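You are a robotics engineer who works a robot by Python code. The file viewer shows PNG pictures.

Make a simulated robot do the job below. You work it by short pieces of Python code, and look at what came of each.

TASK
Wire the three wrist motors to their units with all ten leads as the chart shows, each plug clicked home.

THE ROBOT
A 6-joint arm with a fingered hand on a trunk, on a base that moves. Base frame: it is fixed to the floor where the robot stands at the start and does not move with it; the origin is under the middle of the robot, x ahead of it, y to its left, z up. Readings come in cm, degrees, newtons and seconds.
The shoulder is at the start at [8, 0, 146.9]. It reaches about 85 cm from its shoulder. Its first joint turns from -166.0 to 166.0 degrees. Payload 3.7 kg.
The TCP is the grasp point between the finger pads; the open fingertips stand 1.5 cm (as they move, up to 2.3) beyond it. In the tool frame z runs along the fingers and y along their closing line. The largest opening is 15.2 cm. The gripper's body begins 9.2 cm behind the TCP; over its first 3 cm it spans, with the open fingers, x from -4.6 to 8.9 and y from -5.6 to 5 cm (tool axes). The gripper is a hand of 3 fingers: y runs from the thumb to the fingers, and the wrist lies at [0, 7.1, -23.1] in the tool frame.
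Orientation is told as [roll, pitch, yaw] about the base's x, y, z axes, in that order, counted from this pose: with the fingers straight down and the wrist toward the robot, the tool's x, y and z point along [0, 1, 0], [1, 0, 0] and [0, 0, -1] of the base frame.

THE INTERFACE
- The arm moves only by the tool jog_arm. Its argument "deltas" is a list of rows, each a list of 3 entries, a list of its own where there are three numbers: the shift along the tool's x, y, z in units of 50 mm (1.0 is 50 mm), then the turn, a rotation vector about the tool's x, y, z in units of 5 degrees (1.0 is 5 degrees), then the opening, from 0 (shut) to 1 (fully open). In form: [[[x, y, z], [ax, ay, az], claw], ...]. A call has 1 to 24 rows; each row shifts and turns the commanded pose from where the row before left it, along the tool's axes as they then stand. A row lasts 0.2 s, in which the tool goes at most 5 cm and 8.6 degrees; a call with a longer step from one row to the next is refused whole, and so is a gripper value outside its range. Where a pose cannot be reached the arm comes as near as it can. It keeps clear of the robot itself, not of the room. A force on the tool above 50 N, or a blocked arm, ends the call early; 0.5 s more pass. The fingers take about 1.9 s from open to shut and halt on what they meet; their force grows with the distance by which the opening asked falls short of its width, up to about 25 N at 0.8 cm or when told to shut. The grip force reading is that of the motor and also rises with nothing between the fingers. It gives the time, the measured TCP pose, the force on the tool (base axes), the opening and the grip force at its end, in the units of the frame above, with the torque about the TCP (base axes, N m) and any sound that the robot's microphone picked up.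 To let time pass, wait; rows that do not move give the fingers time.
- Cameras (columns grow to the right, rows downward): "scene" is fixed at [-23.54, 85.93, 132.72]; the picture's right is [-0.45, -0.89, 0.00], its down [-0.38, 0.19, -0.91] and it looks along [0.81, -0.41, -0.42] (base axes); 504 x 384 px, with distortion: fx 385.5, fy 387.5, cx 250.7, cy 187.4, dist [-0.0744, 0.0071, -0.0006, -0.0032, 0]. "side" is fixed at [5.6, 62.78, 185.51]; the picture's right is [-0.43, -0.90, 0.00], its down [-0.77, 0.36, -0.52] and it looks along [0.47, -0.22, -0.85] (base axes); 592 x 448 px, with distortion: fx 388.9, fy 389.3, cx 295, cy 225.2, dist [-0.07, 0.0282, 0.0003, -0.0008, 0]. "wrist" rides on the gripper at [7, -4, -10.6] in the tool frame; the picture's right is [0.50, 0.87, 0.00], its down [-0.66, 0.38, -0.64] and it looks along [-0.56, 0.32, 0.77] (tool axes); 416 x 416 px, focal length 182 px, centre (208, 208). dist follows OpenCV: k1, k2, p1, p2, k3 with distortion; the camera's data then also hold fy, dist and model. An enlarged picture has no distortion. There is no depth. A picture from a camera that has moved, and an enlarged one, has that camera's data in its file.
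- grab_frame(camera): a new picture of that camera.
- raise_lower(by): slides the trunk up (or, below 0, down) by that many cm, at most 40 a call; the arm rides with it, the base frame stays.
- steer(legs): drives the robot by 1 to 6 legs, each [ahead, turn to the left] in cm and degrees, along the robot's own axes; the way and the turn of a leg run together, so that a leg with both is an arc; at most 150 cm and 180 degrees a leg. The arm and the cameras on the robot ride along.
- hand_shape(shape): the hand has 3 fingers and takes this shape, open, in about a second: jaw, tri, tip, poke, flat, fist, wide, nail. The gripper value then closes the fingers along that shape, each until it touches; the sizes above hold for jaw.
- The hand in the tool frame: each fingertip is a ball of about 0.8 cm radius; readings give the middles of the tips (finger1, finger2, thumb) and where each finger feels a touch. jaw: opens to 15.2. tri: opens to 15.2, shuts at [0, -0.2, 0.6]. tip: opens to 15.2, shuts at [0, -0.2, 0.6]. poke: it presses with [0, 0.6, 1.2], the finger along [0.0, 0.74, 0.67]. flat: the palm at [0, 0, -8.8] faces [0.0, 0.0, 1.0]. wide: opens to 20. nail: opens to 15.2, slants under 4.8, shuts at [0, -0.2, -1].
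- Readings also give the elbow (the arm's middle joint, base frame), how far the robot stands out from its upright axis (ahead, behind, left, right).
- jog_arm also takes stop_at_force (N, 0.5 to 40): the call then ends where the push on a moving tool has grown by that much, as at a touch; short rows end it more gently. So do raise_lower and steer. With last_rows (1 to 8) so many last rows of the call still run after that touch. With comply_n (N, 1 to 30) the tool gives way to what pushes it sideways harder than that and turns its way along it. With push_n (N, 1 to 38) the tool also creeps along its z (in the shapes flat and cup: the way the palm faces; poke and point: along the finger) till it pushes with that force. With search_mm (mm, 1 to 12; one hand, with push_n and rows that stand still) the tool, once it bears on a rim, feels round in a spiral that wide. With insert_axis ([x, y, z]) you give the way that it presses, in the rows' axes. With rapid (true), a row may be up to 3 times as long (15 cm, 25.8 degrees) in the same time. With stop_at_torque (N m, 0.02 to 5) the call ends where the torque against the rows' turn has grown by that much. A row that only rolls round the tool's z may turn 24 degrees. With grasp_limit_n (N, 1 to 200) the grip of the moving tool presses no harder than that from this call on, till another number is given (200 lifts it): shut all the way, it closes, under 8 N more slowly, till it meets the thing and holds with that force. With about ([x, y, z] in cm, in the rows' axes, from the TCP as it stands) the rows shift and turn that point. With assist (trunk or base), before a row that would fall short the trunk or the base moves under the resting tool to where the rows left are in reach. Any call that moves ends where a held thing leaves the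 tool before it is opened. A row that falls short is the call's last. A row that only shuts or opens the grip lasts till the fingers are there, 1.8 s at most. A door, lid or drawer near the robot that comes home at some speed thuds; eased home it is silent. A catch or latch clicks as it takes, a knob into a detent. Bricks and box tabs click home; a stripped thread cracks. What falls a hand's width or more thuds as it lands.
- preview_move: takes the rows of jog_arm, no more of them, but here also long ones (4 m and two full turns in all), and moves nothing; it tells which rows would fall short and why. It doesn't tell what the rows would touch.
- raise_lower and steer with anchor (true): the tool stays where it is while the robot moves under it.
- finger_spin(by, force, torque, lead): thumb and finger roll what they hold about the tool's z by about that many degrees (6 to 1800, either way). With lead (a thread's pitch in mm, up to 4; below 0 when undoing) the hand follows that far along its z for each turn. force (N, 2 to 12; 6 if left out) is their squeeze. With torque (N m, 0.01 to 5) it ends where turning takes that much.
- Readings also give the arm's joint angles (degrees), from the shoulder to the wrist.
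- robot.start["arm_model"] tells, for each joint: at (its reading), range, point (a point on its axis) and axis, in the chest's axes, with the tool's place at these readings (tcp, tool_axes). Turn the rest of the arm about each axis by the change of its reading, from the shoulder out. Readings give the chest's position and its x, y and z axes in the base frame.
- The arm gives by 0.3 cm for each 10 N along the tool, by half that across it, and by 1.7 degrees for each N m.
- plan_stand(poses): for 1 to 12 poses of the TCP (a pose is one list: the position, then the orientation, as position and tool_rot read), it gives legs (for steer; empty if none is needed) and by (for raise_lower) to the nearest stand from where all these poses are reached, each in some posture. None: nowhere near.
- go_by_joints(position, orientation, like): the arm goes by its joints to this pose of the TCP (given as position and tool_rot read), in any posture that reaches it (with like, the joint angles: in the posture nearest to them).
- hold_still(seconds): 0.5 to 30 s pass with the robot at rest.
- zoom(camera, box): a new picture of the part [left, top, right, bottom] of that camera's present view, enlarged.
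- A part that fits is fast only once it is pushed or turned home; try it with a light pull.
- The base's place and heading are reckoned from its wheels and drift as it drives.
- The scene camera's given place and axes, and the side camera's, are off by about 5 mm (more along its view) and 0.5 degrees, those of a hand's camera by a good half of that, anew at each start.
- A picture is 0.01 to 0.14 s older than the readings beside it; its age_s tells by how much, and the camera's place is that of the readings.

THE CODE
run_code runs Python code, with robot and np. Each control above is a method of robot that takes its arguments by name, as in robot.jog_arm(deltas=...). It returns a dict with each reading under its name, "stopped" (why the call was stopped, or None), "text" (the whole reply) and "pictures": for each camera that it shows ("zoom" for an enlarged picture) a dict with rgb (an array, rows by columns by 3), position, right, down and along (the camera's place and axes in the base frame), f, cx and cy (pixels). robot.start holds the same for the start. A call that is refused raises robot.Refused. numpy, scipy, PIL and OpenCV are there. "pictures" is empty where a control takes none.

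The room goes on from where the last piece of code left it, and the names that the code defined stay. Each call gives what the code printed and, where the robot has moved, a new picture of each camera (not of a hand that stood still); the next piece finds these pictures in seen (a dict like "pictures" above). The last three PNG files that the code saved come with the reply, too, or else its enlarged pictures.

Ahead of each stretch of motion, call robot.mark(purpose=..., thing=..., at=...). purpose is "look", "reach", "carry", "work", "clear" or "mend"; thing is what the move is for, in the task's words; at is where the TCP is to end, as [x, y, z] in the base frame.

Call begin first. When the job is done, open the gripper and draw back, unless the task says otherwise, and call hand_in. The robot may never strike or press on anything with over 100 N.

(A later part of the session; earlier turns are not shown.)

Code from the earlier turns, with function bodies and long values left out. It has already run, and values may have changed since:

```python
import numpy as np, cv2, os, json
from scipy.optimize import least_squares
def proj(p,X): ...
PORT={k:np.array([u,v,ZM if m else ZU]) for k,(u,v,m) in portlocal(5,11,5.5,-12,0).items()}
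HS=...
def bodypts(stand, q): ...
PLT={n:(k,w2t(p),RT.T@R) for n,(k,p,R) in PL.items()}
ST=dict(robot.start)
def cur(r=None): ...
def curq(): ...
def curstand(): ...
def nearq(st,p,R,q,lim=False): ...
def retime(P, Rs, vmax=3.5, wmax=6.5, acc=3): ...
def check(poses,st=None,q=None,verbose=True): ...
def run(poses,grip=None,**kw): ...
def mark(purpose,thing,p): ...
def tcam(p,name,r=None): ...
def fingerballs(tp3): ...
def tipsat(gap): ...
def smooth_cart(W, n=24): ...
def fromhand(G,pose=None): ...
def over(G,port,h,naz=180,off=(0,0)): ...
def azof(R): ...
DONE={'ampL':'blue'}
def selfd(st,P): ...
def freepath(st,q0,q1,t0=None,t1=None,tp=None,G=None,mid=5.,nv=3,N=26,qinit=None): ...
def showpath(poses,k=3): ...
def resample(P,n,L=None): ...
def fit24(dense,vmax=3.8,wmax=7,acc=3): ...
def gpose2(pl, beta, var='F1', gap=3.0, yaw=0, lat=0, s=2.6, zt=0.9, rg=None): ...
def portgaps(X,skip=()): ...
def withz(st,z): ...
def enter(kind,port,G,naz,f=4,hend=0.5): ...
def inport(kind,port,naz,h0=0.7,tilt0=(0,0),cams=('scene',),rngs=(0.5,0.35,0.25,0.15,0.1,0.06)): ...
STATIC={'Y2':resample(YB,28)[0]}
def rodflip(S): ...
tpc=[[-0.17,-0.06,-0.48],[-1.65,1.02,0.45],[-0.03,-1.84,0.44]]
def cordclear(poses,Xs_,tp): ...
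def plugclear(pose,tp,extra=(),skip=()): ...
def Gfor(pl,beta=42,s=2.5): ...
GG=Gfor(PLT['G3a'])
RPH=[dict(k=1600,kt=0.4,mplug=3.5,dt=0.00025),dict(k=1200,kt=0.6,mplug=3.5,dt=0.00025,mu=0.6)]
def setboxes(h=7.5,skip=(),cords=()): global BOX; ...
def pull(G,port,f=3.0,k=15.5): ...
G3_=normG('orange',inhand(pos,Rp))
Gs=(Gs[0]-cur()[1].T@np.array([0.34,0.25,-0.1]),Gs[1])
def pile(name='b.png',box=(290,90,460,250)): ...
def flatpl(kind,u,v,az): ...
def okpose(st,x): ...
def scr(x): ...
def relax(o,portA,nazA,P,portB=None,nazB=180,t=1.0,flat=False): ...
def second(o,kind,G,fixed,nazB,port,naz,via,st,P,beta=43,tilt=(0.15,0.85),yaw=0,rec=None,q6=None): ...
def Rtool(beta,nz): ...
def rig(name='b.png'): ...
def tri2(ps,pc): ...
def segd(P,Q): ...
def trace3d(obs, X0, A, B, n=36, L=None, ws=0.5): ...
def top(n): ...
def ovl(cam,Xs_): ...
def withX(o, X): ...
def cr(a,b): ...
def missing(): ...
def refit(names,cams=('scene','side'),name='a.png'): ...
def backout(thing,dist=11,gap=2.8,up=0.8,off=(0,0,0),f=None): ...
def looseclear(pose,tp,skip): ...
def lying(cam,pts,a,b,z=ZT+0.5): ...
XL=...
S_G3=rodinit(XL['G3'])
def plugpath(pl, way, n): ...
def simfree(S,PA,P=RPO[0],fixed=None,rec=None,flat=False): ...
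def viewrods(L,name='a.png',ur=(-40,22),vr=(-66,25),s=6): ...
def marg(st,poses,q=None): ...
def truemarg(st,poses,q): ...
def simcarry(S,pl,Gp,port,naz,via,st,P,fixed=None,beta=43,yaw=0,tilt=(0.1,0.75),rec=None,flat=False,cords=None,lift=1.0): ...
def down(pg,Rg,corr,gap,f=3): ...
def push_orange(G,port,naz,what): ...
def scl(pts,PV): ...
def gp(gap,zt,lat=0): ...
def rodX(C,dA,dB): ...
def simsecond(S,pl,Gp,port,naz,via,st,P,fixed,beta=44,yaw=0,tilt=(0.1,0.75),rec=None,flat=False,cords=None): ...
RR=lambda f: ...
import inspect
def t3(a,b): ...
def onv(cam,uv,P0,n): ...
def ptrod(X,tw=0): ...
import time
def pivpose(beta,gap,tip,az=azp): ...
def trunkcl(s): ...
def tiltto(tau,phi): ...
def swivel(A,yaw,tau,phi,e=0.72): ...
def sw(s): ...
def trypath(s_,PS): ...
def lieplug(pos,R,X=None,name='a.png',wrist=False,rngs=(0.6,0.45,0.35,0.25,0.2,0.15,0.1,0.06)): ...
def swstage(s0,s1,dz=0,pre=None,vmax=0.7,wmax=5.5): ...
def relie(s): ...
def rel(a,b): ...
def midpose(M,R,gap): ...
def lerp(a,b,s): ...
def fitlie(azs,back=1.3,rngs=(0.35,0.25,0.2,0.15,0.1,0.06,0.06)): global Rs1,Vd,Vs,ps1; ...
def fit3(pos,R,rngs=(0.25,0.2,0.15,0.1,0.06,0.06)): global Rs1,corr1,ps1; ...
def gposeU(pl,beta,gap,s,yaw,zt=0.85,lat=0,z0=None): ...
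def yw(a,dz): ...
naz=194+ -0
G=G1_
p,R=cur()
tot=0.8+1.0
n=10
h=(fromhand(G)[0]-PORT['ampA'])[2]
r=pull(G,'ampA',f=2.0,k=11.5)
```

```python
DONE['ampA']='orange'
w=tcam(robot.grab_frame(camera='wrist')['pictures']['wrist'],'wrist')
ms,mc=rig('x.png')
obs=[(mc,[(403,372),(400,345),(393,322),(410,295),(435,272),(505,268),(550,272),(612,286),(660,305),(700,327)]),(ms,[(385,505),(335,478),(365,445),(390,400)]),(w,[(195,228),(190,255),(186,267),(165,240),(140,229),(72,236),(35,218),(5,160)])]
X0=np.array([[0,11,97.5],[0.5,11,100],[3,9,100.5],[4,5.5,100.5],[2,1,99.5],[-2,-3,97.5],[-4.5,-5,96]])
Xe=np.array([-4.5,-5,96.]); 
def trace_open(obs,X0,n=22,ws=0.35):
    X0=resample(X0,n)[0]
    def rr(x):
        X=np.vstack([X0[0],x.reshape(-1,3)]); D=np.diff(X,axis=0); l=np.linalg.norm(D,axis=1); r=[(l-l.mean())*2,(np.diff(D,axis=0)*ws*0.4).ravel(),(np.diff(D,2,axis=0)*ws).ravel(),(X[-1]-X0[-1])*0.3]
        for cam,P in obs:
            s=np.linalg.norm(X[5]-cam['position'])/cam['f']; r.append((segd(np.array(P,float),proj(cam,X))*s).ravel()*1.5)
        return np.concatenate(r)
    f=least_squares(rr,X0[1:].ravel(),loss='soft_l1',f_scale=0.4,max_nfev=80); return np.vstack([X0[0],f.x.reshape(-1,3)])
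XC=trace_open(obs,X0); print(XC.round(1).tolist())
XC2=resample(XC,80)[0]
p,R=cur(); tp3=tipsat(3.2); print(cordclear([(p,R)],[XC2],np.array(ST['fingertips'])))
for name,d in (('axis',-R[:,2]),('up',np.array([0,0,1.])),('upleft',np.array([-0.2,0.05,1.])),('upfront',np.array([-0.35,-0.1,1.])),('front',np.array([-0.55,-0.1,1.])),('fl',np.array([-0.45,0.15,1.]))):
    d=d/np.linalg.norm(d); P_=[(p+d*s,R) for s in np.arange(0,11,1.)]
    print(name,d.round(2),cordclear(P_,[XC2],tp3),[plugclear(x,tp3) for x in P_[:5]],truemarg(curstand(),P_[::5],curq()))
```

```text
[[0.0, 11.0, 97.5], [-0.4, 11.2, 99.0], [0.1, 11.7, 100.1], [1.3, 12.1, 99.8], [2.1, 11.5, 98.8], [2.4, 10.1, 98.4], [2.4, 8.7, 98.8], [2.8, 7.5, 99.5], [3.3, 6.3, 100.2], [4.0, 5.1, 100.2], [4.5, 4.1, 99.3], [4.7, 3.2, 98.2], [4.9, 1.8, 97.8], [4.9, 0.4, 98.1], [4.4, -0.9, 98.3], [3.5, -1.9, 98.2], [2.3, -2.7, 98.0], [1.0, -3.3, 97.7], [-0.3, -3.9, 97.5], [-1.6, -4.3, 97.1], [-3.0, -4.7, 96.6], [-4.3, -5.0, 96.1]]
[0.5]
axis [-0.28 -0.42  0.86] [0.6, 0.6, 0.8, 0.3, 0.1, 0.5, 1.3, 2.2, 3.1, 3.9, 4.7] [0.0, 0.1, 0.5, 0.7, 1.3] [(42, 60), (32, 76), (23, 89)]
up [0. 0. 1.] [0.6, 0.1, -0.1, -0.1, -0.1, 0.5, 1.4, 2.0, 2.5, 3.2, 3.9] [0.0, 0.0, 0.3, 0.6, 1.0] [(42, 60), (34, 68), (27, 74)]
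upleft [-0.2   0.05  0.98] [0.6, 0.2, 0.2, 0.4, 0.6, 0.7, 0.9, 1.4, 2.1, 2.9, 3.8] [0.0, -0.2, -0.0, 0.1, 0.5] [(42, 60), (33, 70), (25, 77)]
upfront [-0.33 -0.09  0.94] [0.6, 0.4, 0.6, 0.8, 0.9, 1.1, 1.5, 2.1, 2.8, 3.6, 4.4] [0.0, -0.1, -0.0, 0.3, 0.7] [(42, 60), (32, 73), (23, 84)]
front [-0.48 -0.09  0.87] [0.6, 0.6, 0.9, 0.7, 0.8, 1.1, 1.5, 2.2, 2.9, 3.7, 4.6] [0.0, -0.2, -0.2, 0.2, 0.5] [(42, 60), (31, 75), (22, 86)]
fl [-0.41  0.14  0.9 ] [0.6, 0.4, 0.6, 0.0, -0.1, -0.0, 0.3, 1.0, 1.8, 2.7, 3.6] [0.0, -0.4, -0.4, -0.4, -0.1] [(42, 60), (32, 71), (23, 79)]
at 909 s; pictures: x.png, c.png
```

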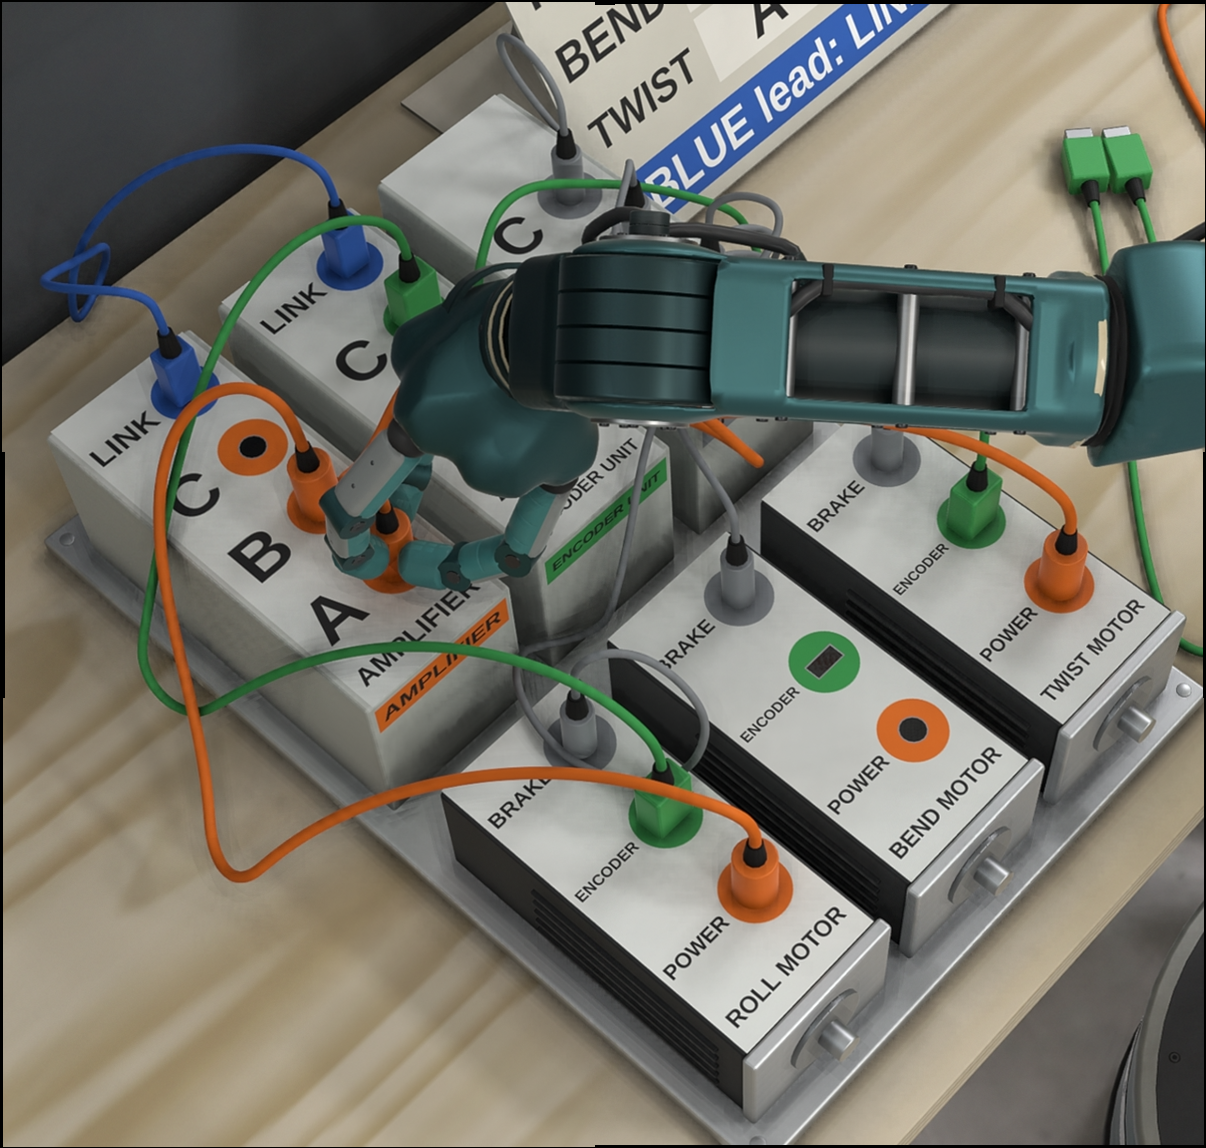

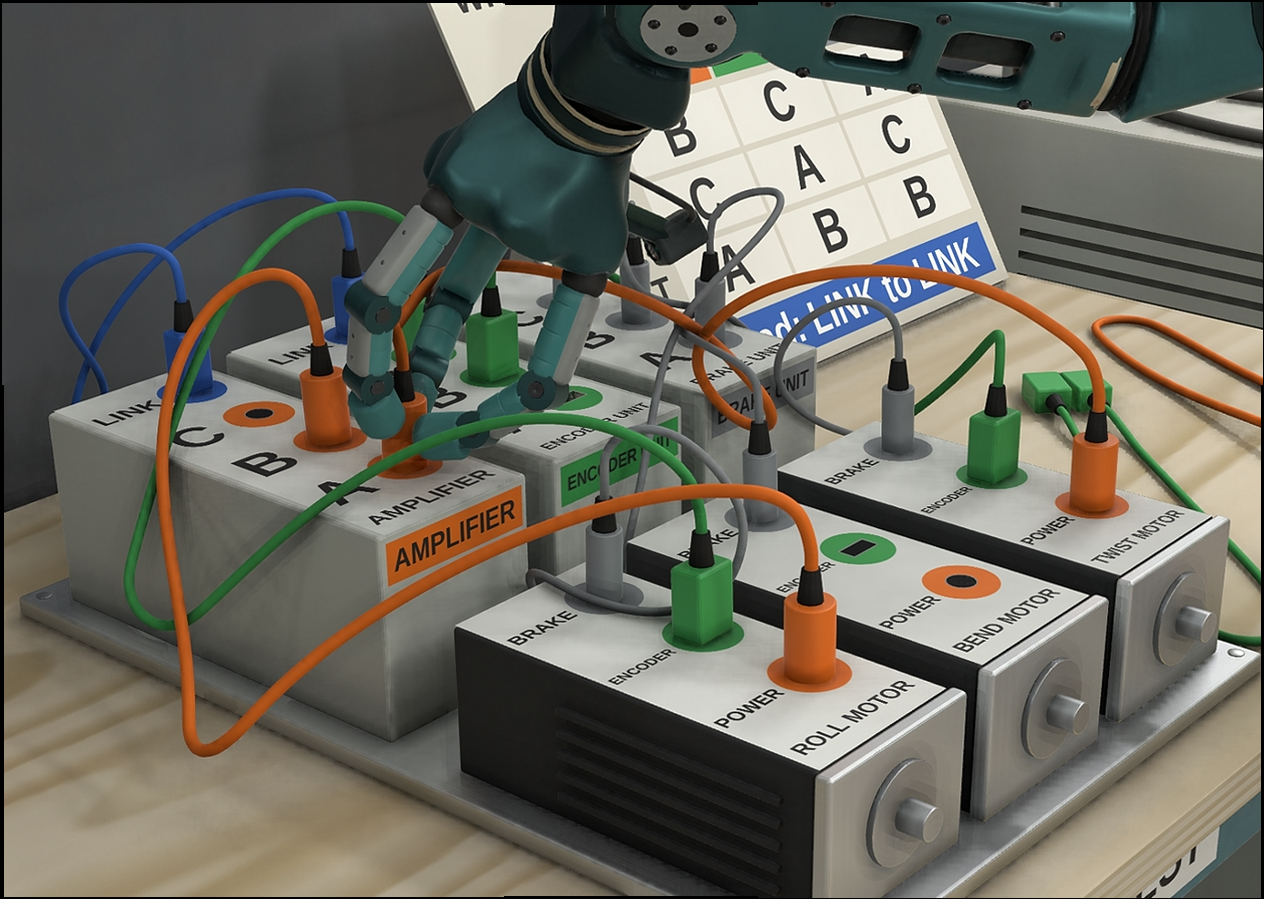

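```python
p,R=cur(); d=np.array([-0.33,-0.22,0.92]); d/=np.linalg.norm(d); off=np.array([0,0,-0.3])
ps=retime(*smooth_cart([(p,R),(p+d*3,R),(p+d*7,R),(p+d*12+[-0.8,-0.8,0],R)]),vmax=2.2,wmax=6,acc=2)
print(cordclear(ps,[XC2],tipsat(3.5)),[plugclear(x,tipsat(3.5)) for x in ps]); c=check(ps)
ps=[(p+off,R),(p+off,R),(p+off*0.5,R)]+[(a+off*0.5,b) for a,b in ps]
mark('clear','orange TWIST plug at amplifier A',ps[-1][0])
r=run(ps,grip=np.r_[1.3,[3.5]*(len(ps)-1)]/15.2)
ms,mc=rig()
```

```text
[0.5, 0.9, 1.3, 3.0, 4.7, 6.6, 7.5] [0.1, 0.8, 2.0, 3.7, 5.7, 7.7, 8.7]
  rows 7 margins [148.  86.  53. 128.  18.  77.] hand 5.5 arm 11.4 maxdq 6 end [-16.  35.  94. -35. -97. -95.]
t=912.4 tcp [ -5.68   7.58 106.38] F [-0.5 -0.5  0. ] gap 3.6 ff 0.1 q [-16  34  95 -35 -97 -95] zc 139.46 | joints allow a turn about the tool's z of: [30.0, -70.0]
   left [ 0.32  0.11 -0.12] 0.32
at 912 s; pictures: scene, wrist, side, b.png, c.png
```

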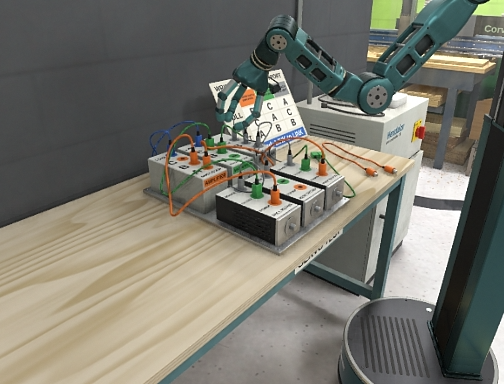

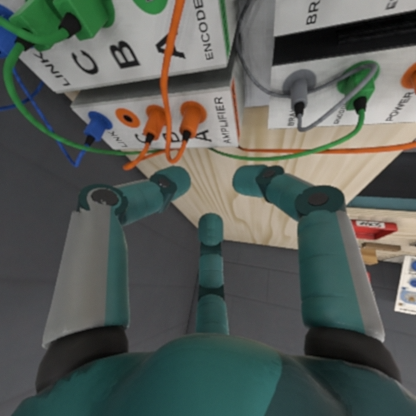

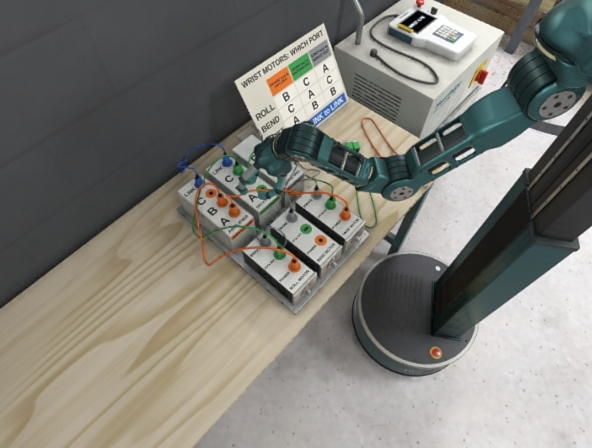

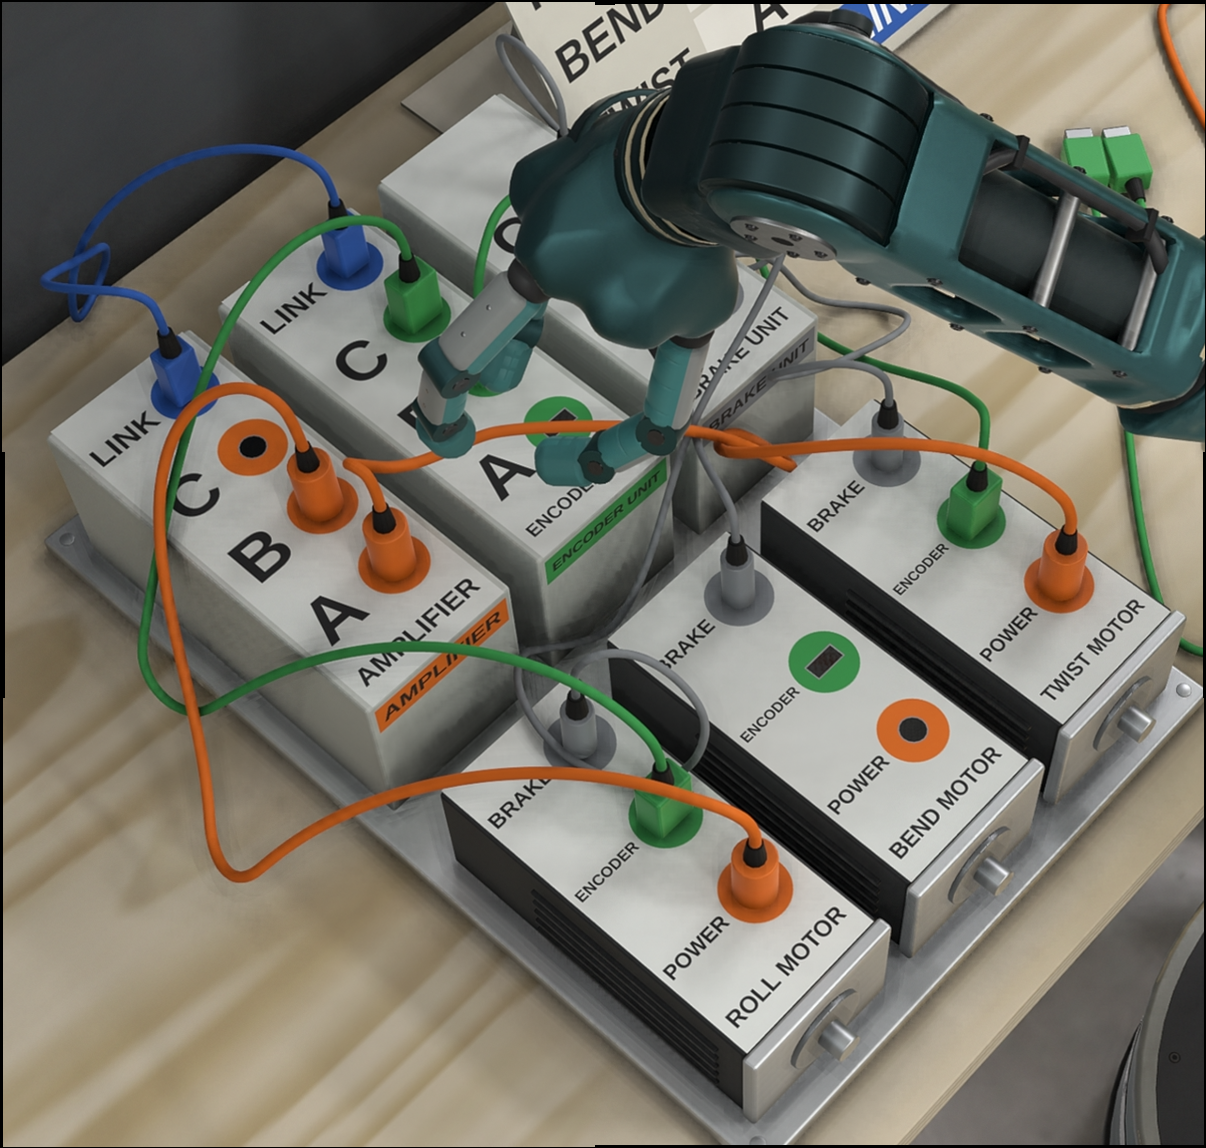

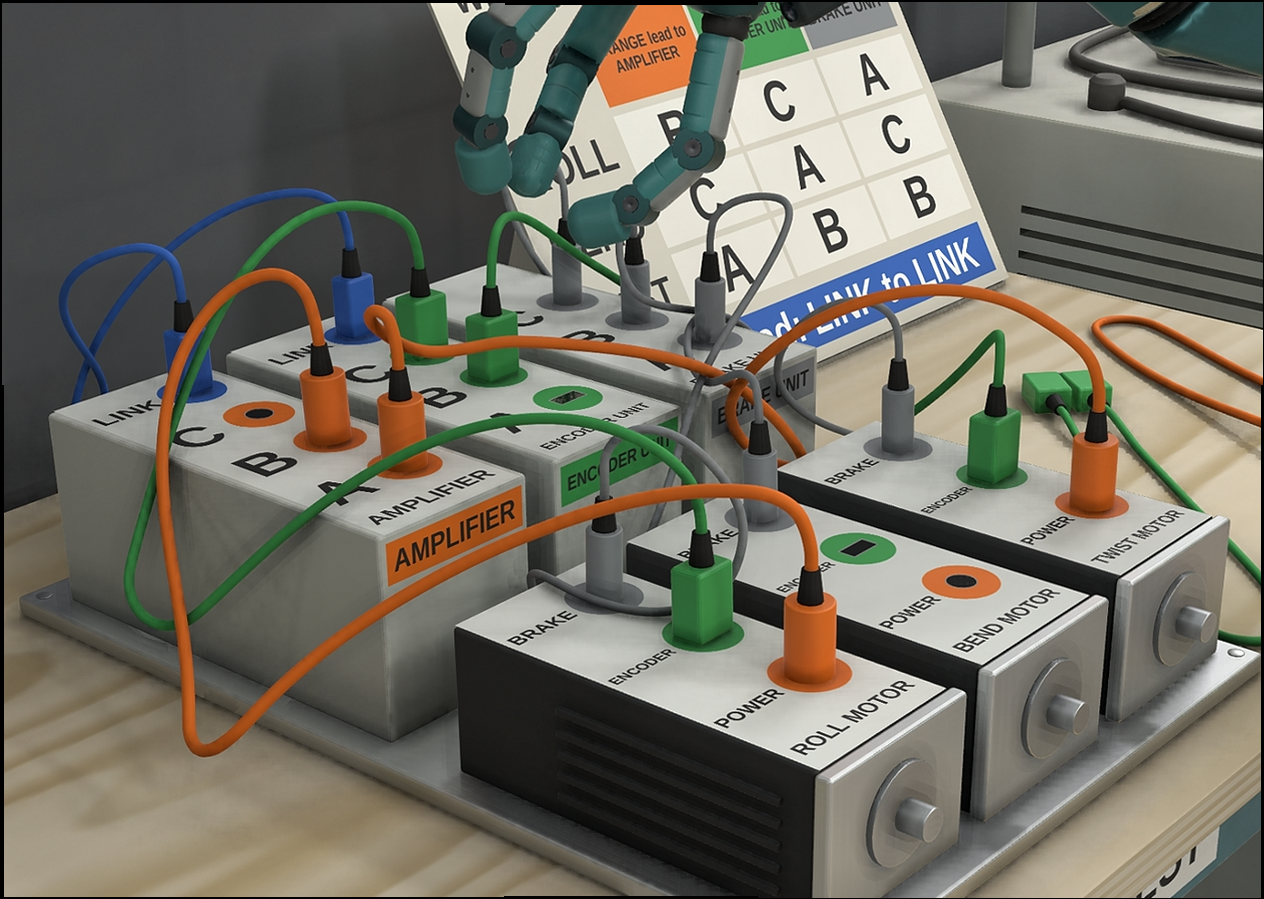

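```python
w=tcam(robot.grab_frame(camera='wrist')['pictures']['wrist'],'wrist')
sp=[(383,508),(372,480),(348,462),(375,468),(415,463),(480,438),(540,427),(620,427),(690,431),(735,437),(792,465),(760,458),(718,440),(750,450),(810,445),(900,443),(970,453),(1035,475),(1062,500),(1068,532)]
cp=[(399,368),(393,335),(378,310),(370,322),(400,345),(425,352),(500,343),(600,345),(680,362),(730,385),(775,420),(803,455),(745,447),(733,415),(750,365),(800,318),(860,297),(950,292),(1030,310),(1085,355),(1098,410)]
X0=np.array([[0,11,97.5],[0.3,11.3,100],[1.2,11.3,99.5],[1,9,98],[-0.5,5,97.5],[-3,0,96.5],[-6,-4,94],[-9,-8,90.5],[-9,-6,90],[-7,-4,93],[-9,-5,97],[-14,-7.5,99.5],[-19,-9.5,99.3],[-22.5,-10.8,97],[-23,-11,94.5]])
XO1,L=trace3d([(ms,sp),(mc,cp)],X0,(np.array([0,11,97.5]),np.array([0,0,1.])),(PORT['twistP']+[0,0,4.6],np.array([0,0,1.])),n=46,L=63,ws=0.3)
print(L,XO1.round(1).tolist()); STATIC['O1']=XO1
```

```text
62.6225764430117 [[0.0, 11.0, 97.5], [-0.6, 11.0, 98.8], [-0.2, 11.3, 100.1], [1.1, 11.5, 100.3], [1.9, 11.0, 99.3], [1.6, 10.1, 98.3], [1.1, 9.0, 97.5], [0.6, 7.8, 97.1], [0.2, 6.4, 97.1], [-0.3, 5.1, 97.1], [-0.9, 3.9, 97.1], [-1.7, 2.7, 96.9], [-2.6, 1.7, 96.7], [-3.5, 0.6, 96.5], [-4.3, -0.4, 96.1], [-5.1, -1.5, 95.7], [-5.8, -2.6, 95.1], [-6.3, -3.7, 94.4], [-6.9, -4.6, 93.6], [-7.7, -5.2, 92.7], [-8.7, -5.9, 91.9], [-9.2, -7.1, 91.7], [-9.2, -8.3, 91.0], [-8.8, -8.3, 89.8], [-8.2, -7.3, 89.1], [-7.4, -6.1, 89.4], [-6.9, -5.3, 90.4], [-6.6, -4.8, 91.7], [-6.6, -4.5, 93.0], [-7.2, -4.5, 94.3], [-8.0, -4.6, 95.5], [-8.9, -4.8, 96.5], [-9.9, -4.9, 97.5], [-11.0, -5.1, 98.3], [-12.2, -5.3, 99.0], [-13.5, -5.5, 99.4], [-14.9, -5.8, 99.8], [-16.2, -6.2, 100.0], [-17.4, -7.0, 100.1], [-18.5, -7.8, 99.9], [-19.6, -8.6, 99.6], [-20.6, -9.4, 99.0], [-21.5, -10.1, 98.2],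 [-22.3, -10.6, 97.1], [-22.8, -10.9, 95.9], [-23.0, -11.0, 94.5]]
at 912 s; pictures: none, as the robot has not moved
```

```python
refit(['G3a','G3b'])
pm,pm2=pile()
print({k_:(v[1].round(1).tolist(),round(azof(v[2]))) for k_,v in PLT.items() if k_ in('G3a','G3b','O2a','O2b')})
print(XL['G3'].round(1).tolist() if hasattr(XL['G3'],'round') else XL['G3']['X'].round(1).tolist())
```

```text
G3a [ -2.65 -40.16  82.67] -42.1 res 0.013 moved [0.18 0.22 0.  ]
G3b [ -4.29 -41.79  82.68] -37.4 res 0.017 moved [0.31 0.39 0.  ]
{'O2a': ([-32.5, -42.8, 83.0], 164), 'O2b': ([-28.5, -36.3, 83.0], 155), 'G3a': ([-2.6, -40.2, 82.7], -42), 'G3b': ([-4.3, -41.8, 82.7], -37)}
[[-2.9, -40.3, 82.7], [-4.0, -39.2, 82.7], [-5.1, -38.2, 82.7], [-6.2, -37.2, 82.7], [-7.3, -36.2, 82.5], [-8.3, -35.1, 82.4], [-9.4, -34.0, 82.4], [-10.4, -32.9, 82.4], [-11.5, -31.9, 82.4], [-12.5, -30.8, 82.4], [-13.6, -29.7, 82.4], [-14.7, -28.7, 82.4], [-15.7, -27.6, 82.4], [-16.8, -26.5, 82.4], [-17.8, -25.4, 82.4], [-18.8, -24.3, 82.4], [-19.9, -23.2, 82.4], [-20.9, -22.1, 82.4], [-21.9, -21.1, 82.4], [-23.0, -20.0, 82.4], [-24.1, -19.0, 82.4], [-25.3, -18.1, 82.4], [-26.6, -17.3, 82.4], [-28.0, -17.0, 82.4], [-29.4, -17.5, 82.4], [-29.9, -18.9, 82.4], [-29.5, -20.3, 82.4], [-28.5, -21.4, 82.4], [-27.5, -22.6, 82.4], [-26.4, -23.6, 82.4], [-25.3, -24.6, 82.4], [-24.2, -25.6, 82.4], [-23.1, -26.6, 82.4], [-22.0, -27.6, 82.4], [-20.9, -28.6, 82.4], [-19.7, -29.6, 82.4], [-18.6, -30.6, 82.4], [-17.5, -31.6, 82.4], [-16.3, -32.6, 82.4], [-15.2, -33.5, 82.4], [-14.0, -34.5, 82.4], [-12.8, -35.4, 82.4], [-11.7, -36.4, 82.4], [-10.5, -37.3, 82.5], [-9.4, -38.3, 82.6], [-8.2, -39.2, 82.7], [-7.0, -40.2, 82.7], [-5.9, -41.1, 82.7], [-4.7, -42.1, 82.7]]
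at 912 s; pictures: a.png, b.png
```

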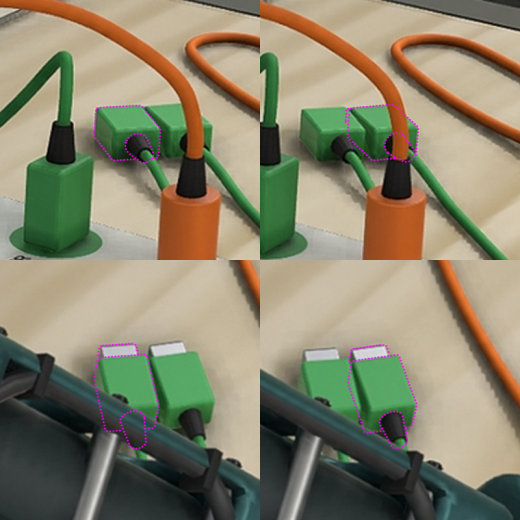

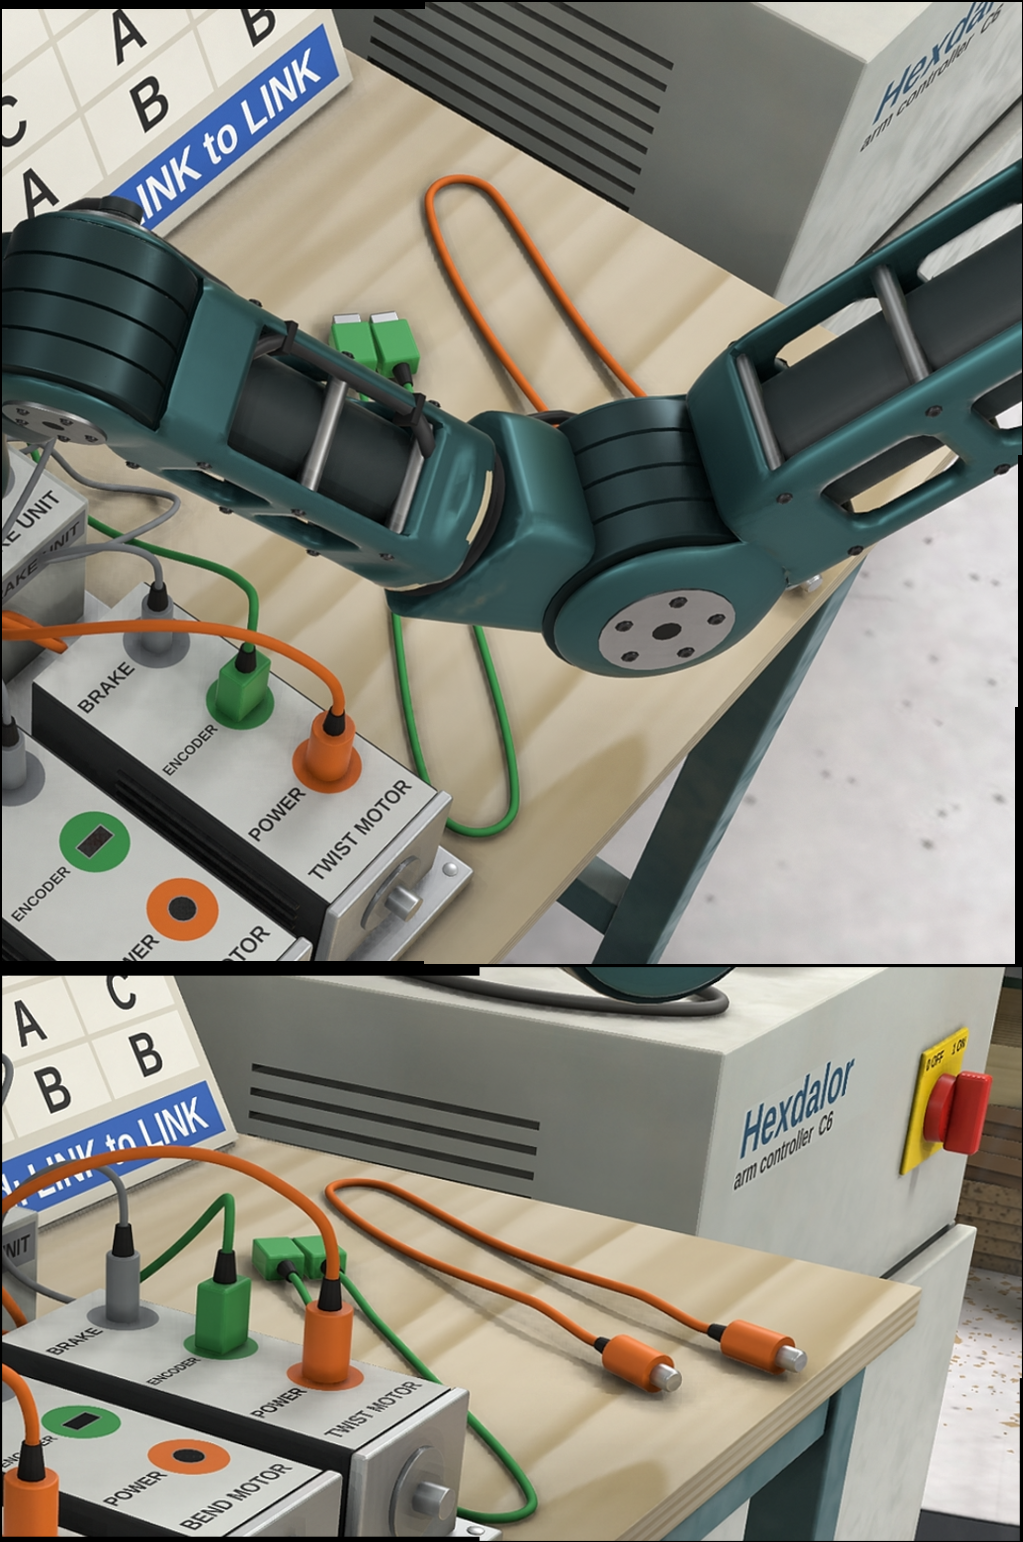

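```python
PLT['G3a']=flatpl('green',-2.83,-40.38,-44); PLT['G3b']=flatpl('green',-4.6,-42.18,-40)
print(Gs,tpc); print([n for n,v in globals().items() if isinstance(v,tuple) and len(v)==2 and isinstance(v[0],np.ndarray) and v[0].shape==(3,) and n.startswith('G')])
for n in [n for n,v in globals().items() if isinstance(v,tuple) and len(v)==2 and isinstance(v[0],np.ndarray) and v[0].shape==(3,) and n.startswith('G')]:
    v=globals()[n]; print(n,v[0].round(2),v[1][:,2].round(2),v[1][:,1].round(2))
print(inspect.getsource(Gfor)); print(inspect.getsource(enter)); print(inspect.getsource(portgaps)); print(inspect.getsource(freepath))
print({k_:len(v) for k_,v in STATIC.items()})
```

```text
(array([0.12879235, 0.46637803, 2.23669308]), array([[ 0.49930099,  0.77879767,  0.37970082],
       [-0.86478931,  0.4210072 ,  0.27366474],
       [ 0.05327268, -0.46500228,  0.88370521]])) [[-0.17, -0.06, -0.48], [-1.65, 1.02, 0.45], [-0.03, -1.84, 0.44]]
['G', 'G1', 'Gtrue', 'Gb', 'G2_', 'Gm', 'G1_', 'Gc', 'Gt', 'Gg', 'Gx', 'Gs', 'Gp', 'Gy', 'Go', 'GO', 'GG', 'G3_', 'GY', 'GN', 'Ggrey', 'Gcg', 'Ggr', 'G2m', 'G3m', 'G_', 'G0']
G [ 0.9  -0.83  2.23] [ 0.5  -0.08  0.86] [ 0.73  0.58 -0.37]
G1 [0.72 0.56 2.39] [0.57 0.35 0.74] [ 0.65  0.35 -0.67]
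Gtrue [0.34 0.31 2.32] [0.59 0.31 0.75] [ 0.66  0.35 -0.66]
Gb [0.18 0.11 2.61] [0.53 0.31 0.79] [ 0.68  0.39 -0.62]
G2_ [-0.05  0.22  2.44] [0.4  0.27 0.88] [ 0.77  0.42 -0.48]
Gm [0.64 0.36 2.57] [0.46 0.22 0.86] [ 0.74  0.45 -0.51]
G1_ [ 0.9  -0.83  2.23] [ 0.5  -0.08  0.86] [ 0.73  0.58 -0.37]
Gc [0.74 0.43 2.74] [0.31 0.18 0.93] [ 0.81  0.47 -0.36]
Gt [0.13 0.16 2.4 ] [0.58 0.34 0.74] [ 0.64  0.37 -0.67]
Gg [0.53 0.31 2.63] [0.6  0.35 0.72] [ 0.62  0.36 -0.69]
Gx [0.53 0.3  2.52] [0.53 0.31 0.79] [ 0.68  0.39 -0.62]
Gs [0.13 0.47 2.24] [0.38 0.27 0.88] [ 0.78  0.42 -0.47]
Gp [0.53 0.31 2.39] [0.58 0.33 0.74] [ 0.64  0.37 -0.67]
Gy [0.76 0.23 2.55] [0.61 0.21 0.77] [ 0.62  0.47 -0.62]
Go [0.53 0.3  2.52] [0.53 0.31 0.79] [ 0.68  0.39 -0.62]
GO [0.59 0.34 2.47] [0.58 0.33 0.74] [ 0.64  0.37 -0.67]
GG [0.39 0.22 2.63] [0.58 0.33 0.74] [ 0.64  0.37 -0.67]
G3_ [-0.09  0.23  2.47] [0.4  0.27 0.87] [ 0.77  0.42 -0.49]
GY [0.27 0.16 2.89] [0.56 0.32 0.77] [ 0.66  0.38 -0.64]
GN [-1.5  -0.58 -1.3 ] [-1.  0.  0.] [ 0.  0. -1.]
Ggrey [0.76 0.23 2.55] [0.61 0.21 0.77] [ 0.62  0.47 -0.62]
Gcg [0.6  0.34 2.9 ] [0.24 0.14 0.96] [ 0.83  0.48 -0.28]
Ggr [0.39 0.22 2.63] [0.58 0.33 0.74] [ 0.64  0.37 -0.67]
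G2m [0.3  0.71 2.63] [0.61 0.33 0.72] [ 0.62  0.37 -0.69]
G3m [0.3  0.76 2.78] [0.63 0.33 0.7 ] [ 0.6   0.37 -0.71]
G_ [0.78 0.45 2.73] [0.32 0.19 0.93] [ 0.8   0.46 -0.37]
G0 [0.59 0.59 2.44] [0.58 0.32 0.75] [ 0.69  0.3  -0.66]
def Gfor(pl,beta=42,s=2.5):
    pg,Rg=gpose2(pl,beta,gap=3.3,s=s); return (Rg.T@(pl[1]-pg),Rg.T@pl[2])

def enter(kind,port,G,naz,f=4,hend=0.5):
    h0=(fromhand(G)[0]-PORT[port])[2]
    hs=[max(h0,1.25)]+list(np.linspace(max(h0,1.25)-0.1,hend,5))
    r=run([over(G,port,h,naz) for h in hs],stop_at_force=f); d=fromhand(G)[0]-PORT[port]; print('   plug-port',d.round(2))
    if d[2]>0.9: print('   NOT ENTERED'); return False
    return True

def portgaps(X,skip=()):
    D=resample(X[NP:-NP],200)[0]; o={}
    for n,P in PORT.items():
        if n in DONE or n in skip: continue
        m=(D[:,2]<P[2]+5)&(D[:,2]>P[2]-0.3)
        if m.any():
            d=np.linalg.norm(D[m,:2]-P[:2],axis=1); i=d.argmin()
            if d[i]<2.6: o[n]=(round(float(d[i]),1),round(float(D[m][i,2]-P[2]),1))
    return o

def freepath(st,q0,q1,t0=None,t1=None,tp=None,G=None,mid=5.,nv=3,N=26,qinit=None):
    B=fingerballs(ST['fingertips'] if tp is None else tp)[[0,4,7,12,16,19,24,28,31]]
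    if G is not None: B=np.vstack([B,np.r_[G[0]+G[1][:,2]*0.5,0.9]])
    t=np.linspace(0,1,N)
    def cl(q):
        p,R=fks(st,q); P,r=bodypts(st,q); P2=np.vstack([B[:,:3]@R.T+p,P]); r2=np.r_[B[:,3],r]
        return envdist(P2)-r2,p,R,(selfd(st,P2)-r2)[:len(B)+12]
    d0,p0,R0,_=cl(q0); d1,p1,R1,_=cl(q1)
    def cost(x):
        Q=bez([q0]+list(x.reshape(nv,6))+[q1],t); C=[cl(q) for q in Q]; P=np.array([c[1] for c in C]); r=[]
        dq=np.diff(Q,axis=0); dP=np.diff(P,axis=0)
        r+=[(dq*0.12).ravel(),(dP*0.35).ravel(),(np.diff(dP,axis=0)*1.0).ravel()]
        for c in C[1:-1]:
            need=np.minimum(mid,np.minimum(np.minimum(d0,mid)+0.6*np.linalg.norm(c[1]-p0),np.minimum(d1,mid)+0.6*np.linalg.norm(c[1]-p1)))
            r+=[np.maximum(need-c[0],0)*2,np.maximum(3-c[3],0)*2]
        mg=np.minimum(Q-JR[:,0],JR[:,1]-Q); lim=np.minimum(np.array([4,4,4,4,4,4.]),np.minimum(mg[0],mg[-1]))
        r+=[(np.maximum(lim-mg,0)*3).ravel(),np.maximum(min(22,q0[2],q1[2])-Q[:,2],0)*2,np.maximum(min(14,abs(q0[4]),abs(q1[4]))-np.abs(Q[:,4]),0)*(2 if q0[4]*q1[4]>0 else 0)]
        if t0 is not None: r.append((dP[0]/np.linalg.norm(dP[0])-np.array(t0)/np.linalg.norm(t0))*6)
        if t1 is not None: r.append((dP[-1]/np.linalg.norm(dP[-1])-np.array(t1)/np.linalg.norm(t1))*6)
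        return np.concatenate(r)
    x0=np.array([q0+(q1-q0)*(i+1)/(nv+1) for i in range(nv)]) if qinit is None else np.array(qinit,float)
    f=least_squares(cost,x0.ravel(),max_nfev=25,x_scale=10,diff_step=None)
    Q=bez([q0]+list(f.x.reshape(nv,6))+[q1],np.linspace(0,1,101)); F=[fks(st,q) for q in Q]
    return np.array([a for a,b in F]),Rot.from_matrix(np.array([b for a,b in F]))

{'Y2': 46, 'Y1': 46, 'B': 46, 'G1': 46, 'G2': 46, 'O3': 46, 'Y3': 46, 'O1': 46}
at 912 s; pictures: none, as the robot has not moved
```

```python
st=curstand(); tpg=np.array([[0.6,0.35,0.1],[-1.6,0.95,0.45],[0,-1.85,0.45]])
def which(x,X,tp):
    B=np.vstack([fingerballs(tp),HS]); P=B[:,:3]@x[1].T+x[0]; D=np.linalg.norm(X[:,None]-P[None],axis=2)-B[None,:,3]; i,j=np.unravel_index(D.argmin(),D.shape)
    return round(float(D[i,j]),1),(['f1']*12+['f2']*12+['th']*12+['palm','palm','cam','cam','w','w','w'])[j]+str(j%12),X[i].round(1).tolist(),P[j].round(1).tolist()
for port in ('bendE','encA'):
    for Gq,nm in ((GG,'42'),(G3_,'29')):
        x=over(Gq,port,0,180); print(port,nm,'plugs',plugclear(x,tpg),[(z,(lambda o:None if o is None else (round(o[0]),o[1].round().astype(int).tolist()))(okpose(withz(st,z),x))) for z in(139.4,143,147)])
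        for k_ in STATIC:
            w_=which(x,resample(STATIC[k_],120)[0],tpg)
            if w_[0]<1.5: print('     ',k_,w_)
for n in ('G3a','G3b'):
    g=gpose2(PLT[n],43,gap=3.3,s=2.4); print(n,g[0].round(1),[(z,(lambda o:None if o is None else (round(o[0]),o[1].round().astype(int).tolist()))(okpose(withz(st,z),g))) for z in(139.4,143,147)],[(k_,which(g,STATIC[k_],tipsat(3.3))[0]) for k_ in ('G2','Y3','Y1','O1')])
```

```text
bendE 42 plugs 4.4 [(139.4, (4, [-43, 14, 83, -70, -111, -51])), (143, (7, [-43, 15, 74, -68, -108, -43])), (147, (11, [-43, 17, 62, -65, -104, -34]))]
bendE 29 plugs 4.0 [(139.4, (1, [-37, 18, 84, -63, -114, -63])), (143, (5, [-37, 18, 77, -60, -110, -56])), (147, (10, [-37, 19, 66, -58, -105, -48]))]
encA 42 plugs 2.1 [(139.4, (25, [-21, 30, 65, -69, -90, -56])), (143, (28, [-21, 31, 55, -69, -87, -48])), (147, (18, [-21, 35, 38, -70, -83, -36]))]
      Y1 (0.1, 'f19', [-9.4, -1.1, 96.8], [-9.5, 0.0, 97.3])
      O1 (-0.6, 'f24', [-1.4, 3.2, 97.0], [-0.9, 3.2, 97.3])
encA 29 plugs 3.3 [(139.4, (21, [-18, 37, 59, -61, -94, -67])), (143, (25, [-18, 38, 50, -60, -90, -59])), (147, (12, [-18, 42, 32, -61, -83, -48]))]
      Y1 (0.6, 'f17', [-8.4, -1.4, 96.9], [-7.6, 0.0, 96.7])
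      O1 (-0.0, 'f24', [-1.1, 3.6, 97.1], [-0.1, 3.1, 96.9])
G3a [ -4.4 -38.9  84.1] [(139.4, (21, [36, -1, 93, 16, -54, 79])), (143, (22, [36, 0, 84, 18, -46, 76])), (147, (24, [36, 2, 72, 22, -37, 71]))] [('G2', 11.6), ('Y3', 8.4), ('Y1', 11.5), ('O1', 18.6)]
G3b [ -6.2 -40.8  84.1] [(139.4, (18, [43, -4, 96, 23, -57, 67])), (143, (19, [43, -3, 87, 26, -50, 63])), (147, (21, [43, -1, 75, 30, -42, 57]))] [('G2', 14.1), ('Y3', 10.8), ('Y1', 14.2), ('O1', 20.6)]
at 912 s; pictures: none, as the robot has not moved
```

```python
st=withz(curstand(),146.5); X3=XL['G3'] if hasattr(XL['G3'],'round') else XL['G3']['X']
print(S_G3['X'][[0,24,-1]].round(1),X3[[0,24,-1]].round(1))
S3=withX(S_G3,X3); t0=time.time(); res3={}
for nm,S_ in (('G3a',S3),('G3b',rodflip(S3))):
    rec=[]; pl=PLT[nm]
    via=[pl[1]+[-1,1.5,7],np.array([-11,-27,100.]),np.array([-16,-12,106.]),np.array([-17.5,-2,101.])]
    o,fl=simcarry(S_,pl,GG,'bendE',180,via,st,dict(RPH[0],dt=0.0002),rec=rec); res3[nm]=(o,fl,rec); print(nm,round(time.time()-t0),'twin',o['X'][-1].round(1),np.degrees(np.arctan2(*(o['X'][-1]-o['X'][-4])[[1,0]])).round())
viewrods([[X3,res3[n][0]['X']] for n in res3])
```

```text
[[ -2.9 -40.3  82.7]
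 [-29.4 -17.5  82.4]
 [ -4.7 -42.1  82.7]] [[ -2.9 -40.3  82.7]
 [-29.4 -17.5  82.4]
 [ -4.7 -42.1  82.7]]
  rows 38 margins [115.  52.  31.  81.   5. 100.] hand 4.3 arm 10.5 maxdq 7 end [ -43.   15.   72.  -67. -107.  -41.]
   [[-3, -40, 84], [-3, -40, 85], [-3, -40, 87], [-4, -39, 89], [-5, -37, 92], [-7, -34, 95], [-9, -30, 98], [-12, -26, 101], [-14, -20, 104], [-15, -14, 106], [-17, -6, 104], [-18, 0, 99], [-18, 0, 93]]
   [[-18, 0, 90], [-18, 0, 94], [-19, -2, 98], [-21, -6, 100], [-23, -9, 98], [-24, -12, 95], [-25, -14, 91], [-26, -14, 87], [-28, -15, 83], [-26, -19, 83], [-23, -22, 83], [-20, -25, 83], [-17, -29, 82], [-14, -32, 82], [-11, -35, 82], [-8, -39, 83], [-5, -42, 83]] {}
G3a 91 twin [ -5.2 -42.5  82.8] -51.0
  rows 38 margins [116.  52.  24.  83.   5. 114.] hand 4.3 arm 13.3 maxdq 8 end [ -43.   15.   72.  -67. -107.  -41.]
   [[-5, -42, 84], [-5, -42, 85], [-5, -42, 88], [-6, -40, 90], [-7, -38, 93], [-8, -33, 96], [-10, -29, 99], [-12, -24, 102], [-14, -18, 105], [-16, -12, 106], [-17, -5, 104], [-18, 0, 98], [-18, 0, 93]]
   [[-18, 0, 90], [-18, 0, 94], [-19, -2, 98], [-21, -6, 99], [-23, -9, 97], [-24, -12, 94], [-26, -15, 91], [-28, -16, 87], [-28, -16, 83], [-24, -17, 82], [-21, -20, 83], [-17, -23, 82], [-15, -27, 82], [-12, -30, 82], [-9, -33, 82], [-6, -37, 83], [-3, -41, 83]] {}
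G3b 173 twin [ -3.2 -40.5  82.7] -51.0
at 912 s; pictures: a.png
```

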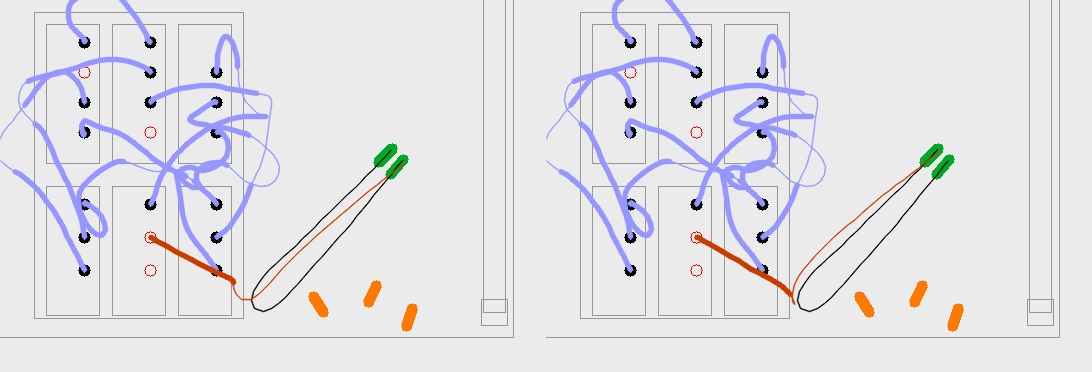

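```python
def twinpl(o,kind='green'):
    X=o['X']; d=X[-1]-X[-4]; return flatpl(kind,X[-1,0],X[-1,1],np.degrees(np.arctan2(d[1],d[0])))
res4={}; t0=time.time()
for nm in ('G3a','G3b'):
    o=res3[nm][0]; pl=twinpl(o); rec=[]
    via=[pl[1]+[-0.5,1.5,7],np.array([-5,-29,101.]),np.array([-4,-14,108.]),np.array([-0.8,-2,104.])]
    o1,o2,fl=simsecond(rodflip(o),pl,GG,'encA',180,via,st,dict(RPH[0],dt=0.0002),('bendE',180),rec=rec); res4[nm]=(o2,fl,rec); print(nm,round(time.time()-t0))
viewrods([[res3[n][0]['X'],res4[n][0]['X']] for n in res4])
```

```text
rows 37 margins [127.  63.  45.  87.   5.  90.] hand 4.2 arm 10.4 maxdq 6 end [-21.  31.  52. -70. -86. -46.]
   [[-5, -43, 84], [-5, -43, 85], [-6, -42, 87], [-6, -41, 89], [-6, -40, 91], [-5, -37, 95], [-5, -33, 98], [-5, -27, 102], [-5, -20, 106], [-3, -11, 108], [-1, -4, 105], [0, 0, 100], [0, 0, 95]] self 7.5
   [[0, 0, 93], [0, 0, 97], [-1, -2, 101], [-2, -6, 103], [-3, -10, 103], [-4, -14, 101], [-4, -18, 99], [-4, -21, 95], [-5, -22, 92], [-6, -18, 92], [-8, -15, 95], [-10, -12, 98], [-12, -9, 100], [-14, -5, 100], [-16, -2, 98], [-18, 0, 94], [-18, 0, 90]] {'bendE': (0.0, 4.6)}
G3a 95
  rows 37 margins [131.  65.  47.  86.   5.  85.] hand 4.2 arm 9.1 maxdq 6 end [-21.  31.  52. -70. -86. -46.]
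   [[-3, -41, 84], [-3, -40, 85], [-3, -40, 87], [-4, -39, 89], [-4, -38, 91], [-4, -36, 94], [-5, -32, 98], [-5, -27, 102], [-5, -20, 107], [-3, -11, 108], [-1, -4, 105], [0, 0, 100], [0, 0, 95]] self 7.5
   [[0, 0, 93], [0, 0, 97], [-1, -2, 101], [-2, -6, 103], [-4, -10, 103], [-5, -14, 101], [-6, -17, 98], [-6, -20, 95], [-9, -23, 93], [-11, -22, 96], [-12, -18, 98], [-13, -14, 100], [-15, -10, 101], [-16, -5, 101], [-17, -2, 99], [-18, 0, 94], [-18, 0, 90]] {'bendE': (0.0, 4.6)}
G3b 187
at 912 s; pictures: a.png
```

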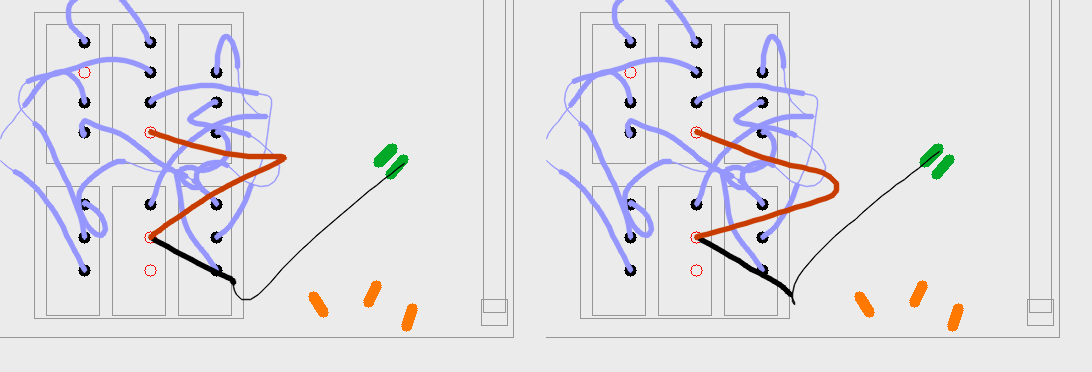

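```python
for k_ in ('O1a','O1b'): PLT.pop(k_,None)
print(list(PLT))
pl=PLT['G3b']; t_=pl[2][:,2]; left=np.cross([0,0,1.],t_); print(left,pl[2][:,0])
def notchpose(pl,a,h,gap,beta=43,zt=0.87,yaw=0):
    pg,Rg=gpose2(pl,beta,gap=gap,zt=zt,yaw=yaw); t_=pl[2][:,2]; left=np.cross([0,0,1.],t_); th=pg+Rg@tipsat(gap)[2]; want=pl[1]-t_*a+left*h
    return pg+np.r_[(want-th)[:2],0],Rg
n0=notchpose(pl,4.25,1.45,3.5); hov=(n0[0]+[0,0,2.4],n0[1])
g=gpose2(pl,43,gap=3.5,s=2.4); th=g[0]+g[1]@tipsat(3.5)[2]; print('final thumb',-(th-pl[1])@t_,(th-pl[1])@left)
st=withz(curstand(),curstand()[3]+7.2); p,R=cur(); start=(p+[0,0,7.2],R); q1=curq(); qh=okpose(st,hov)[1]; print(qh.round())
setboxes(cords=list(STATIC)); seg=freepath(st,nearq(st,*start,q1),qh,t0=None,t1=(0,0,-1),tp=tipsat(3.5),mid=4); setboxes()
poses=fit24(seg,vmax=3.8,wmax=7.5); c=check(poses,st=st,q=q1); showpath(poses); print(len(poses),'self',min((selfd(st,bodypts(st,q)[0])-bodypts(st,q)[1]).min().round(1) for q in c['Q']),min(cordclear(poses,list(STATIC.values()),tipsat(3.5))))
```

```text
['O2a', 'O2b', 'G3a', 'G3b']
[ 0.64278761  0.76604444 -0.        ] [ 0.64278761  0.76604444 -0.        ]
final thumb 2.607004053869961 2.234345541763853
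[ 43.  -6.  87.  26. -48.  62.]
  rows 30 margins [121.  57.  38. 129.  18.  79.] hand 5.8 arm 16.7 maxdq 6 end [ 43.  -6.  87.  26. -48.  62.]
   [[-5, 7, 113], [-2, 1, 112], [0, -5, 110], [1, -11, 108], [2, -18, 105], [1, -24, 102], [-1, -30, 99], [-4, -35, 95], [-6, -38, 92], [-8, -40, 88]]
30 self 5.9 4.4
at 912 s; pictures: none, as the robot has not moved
```

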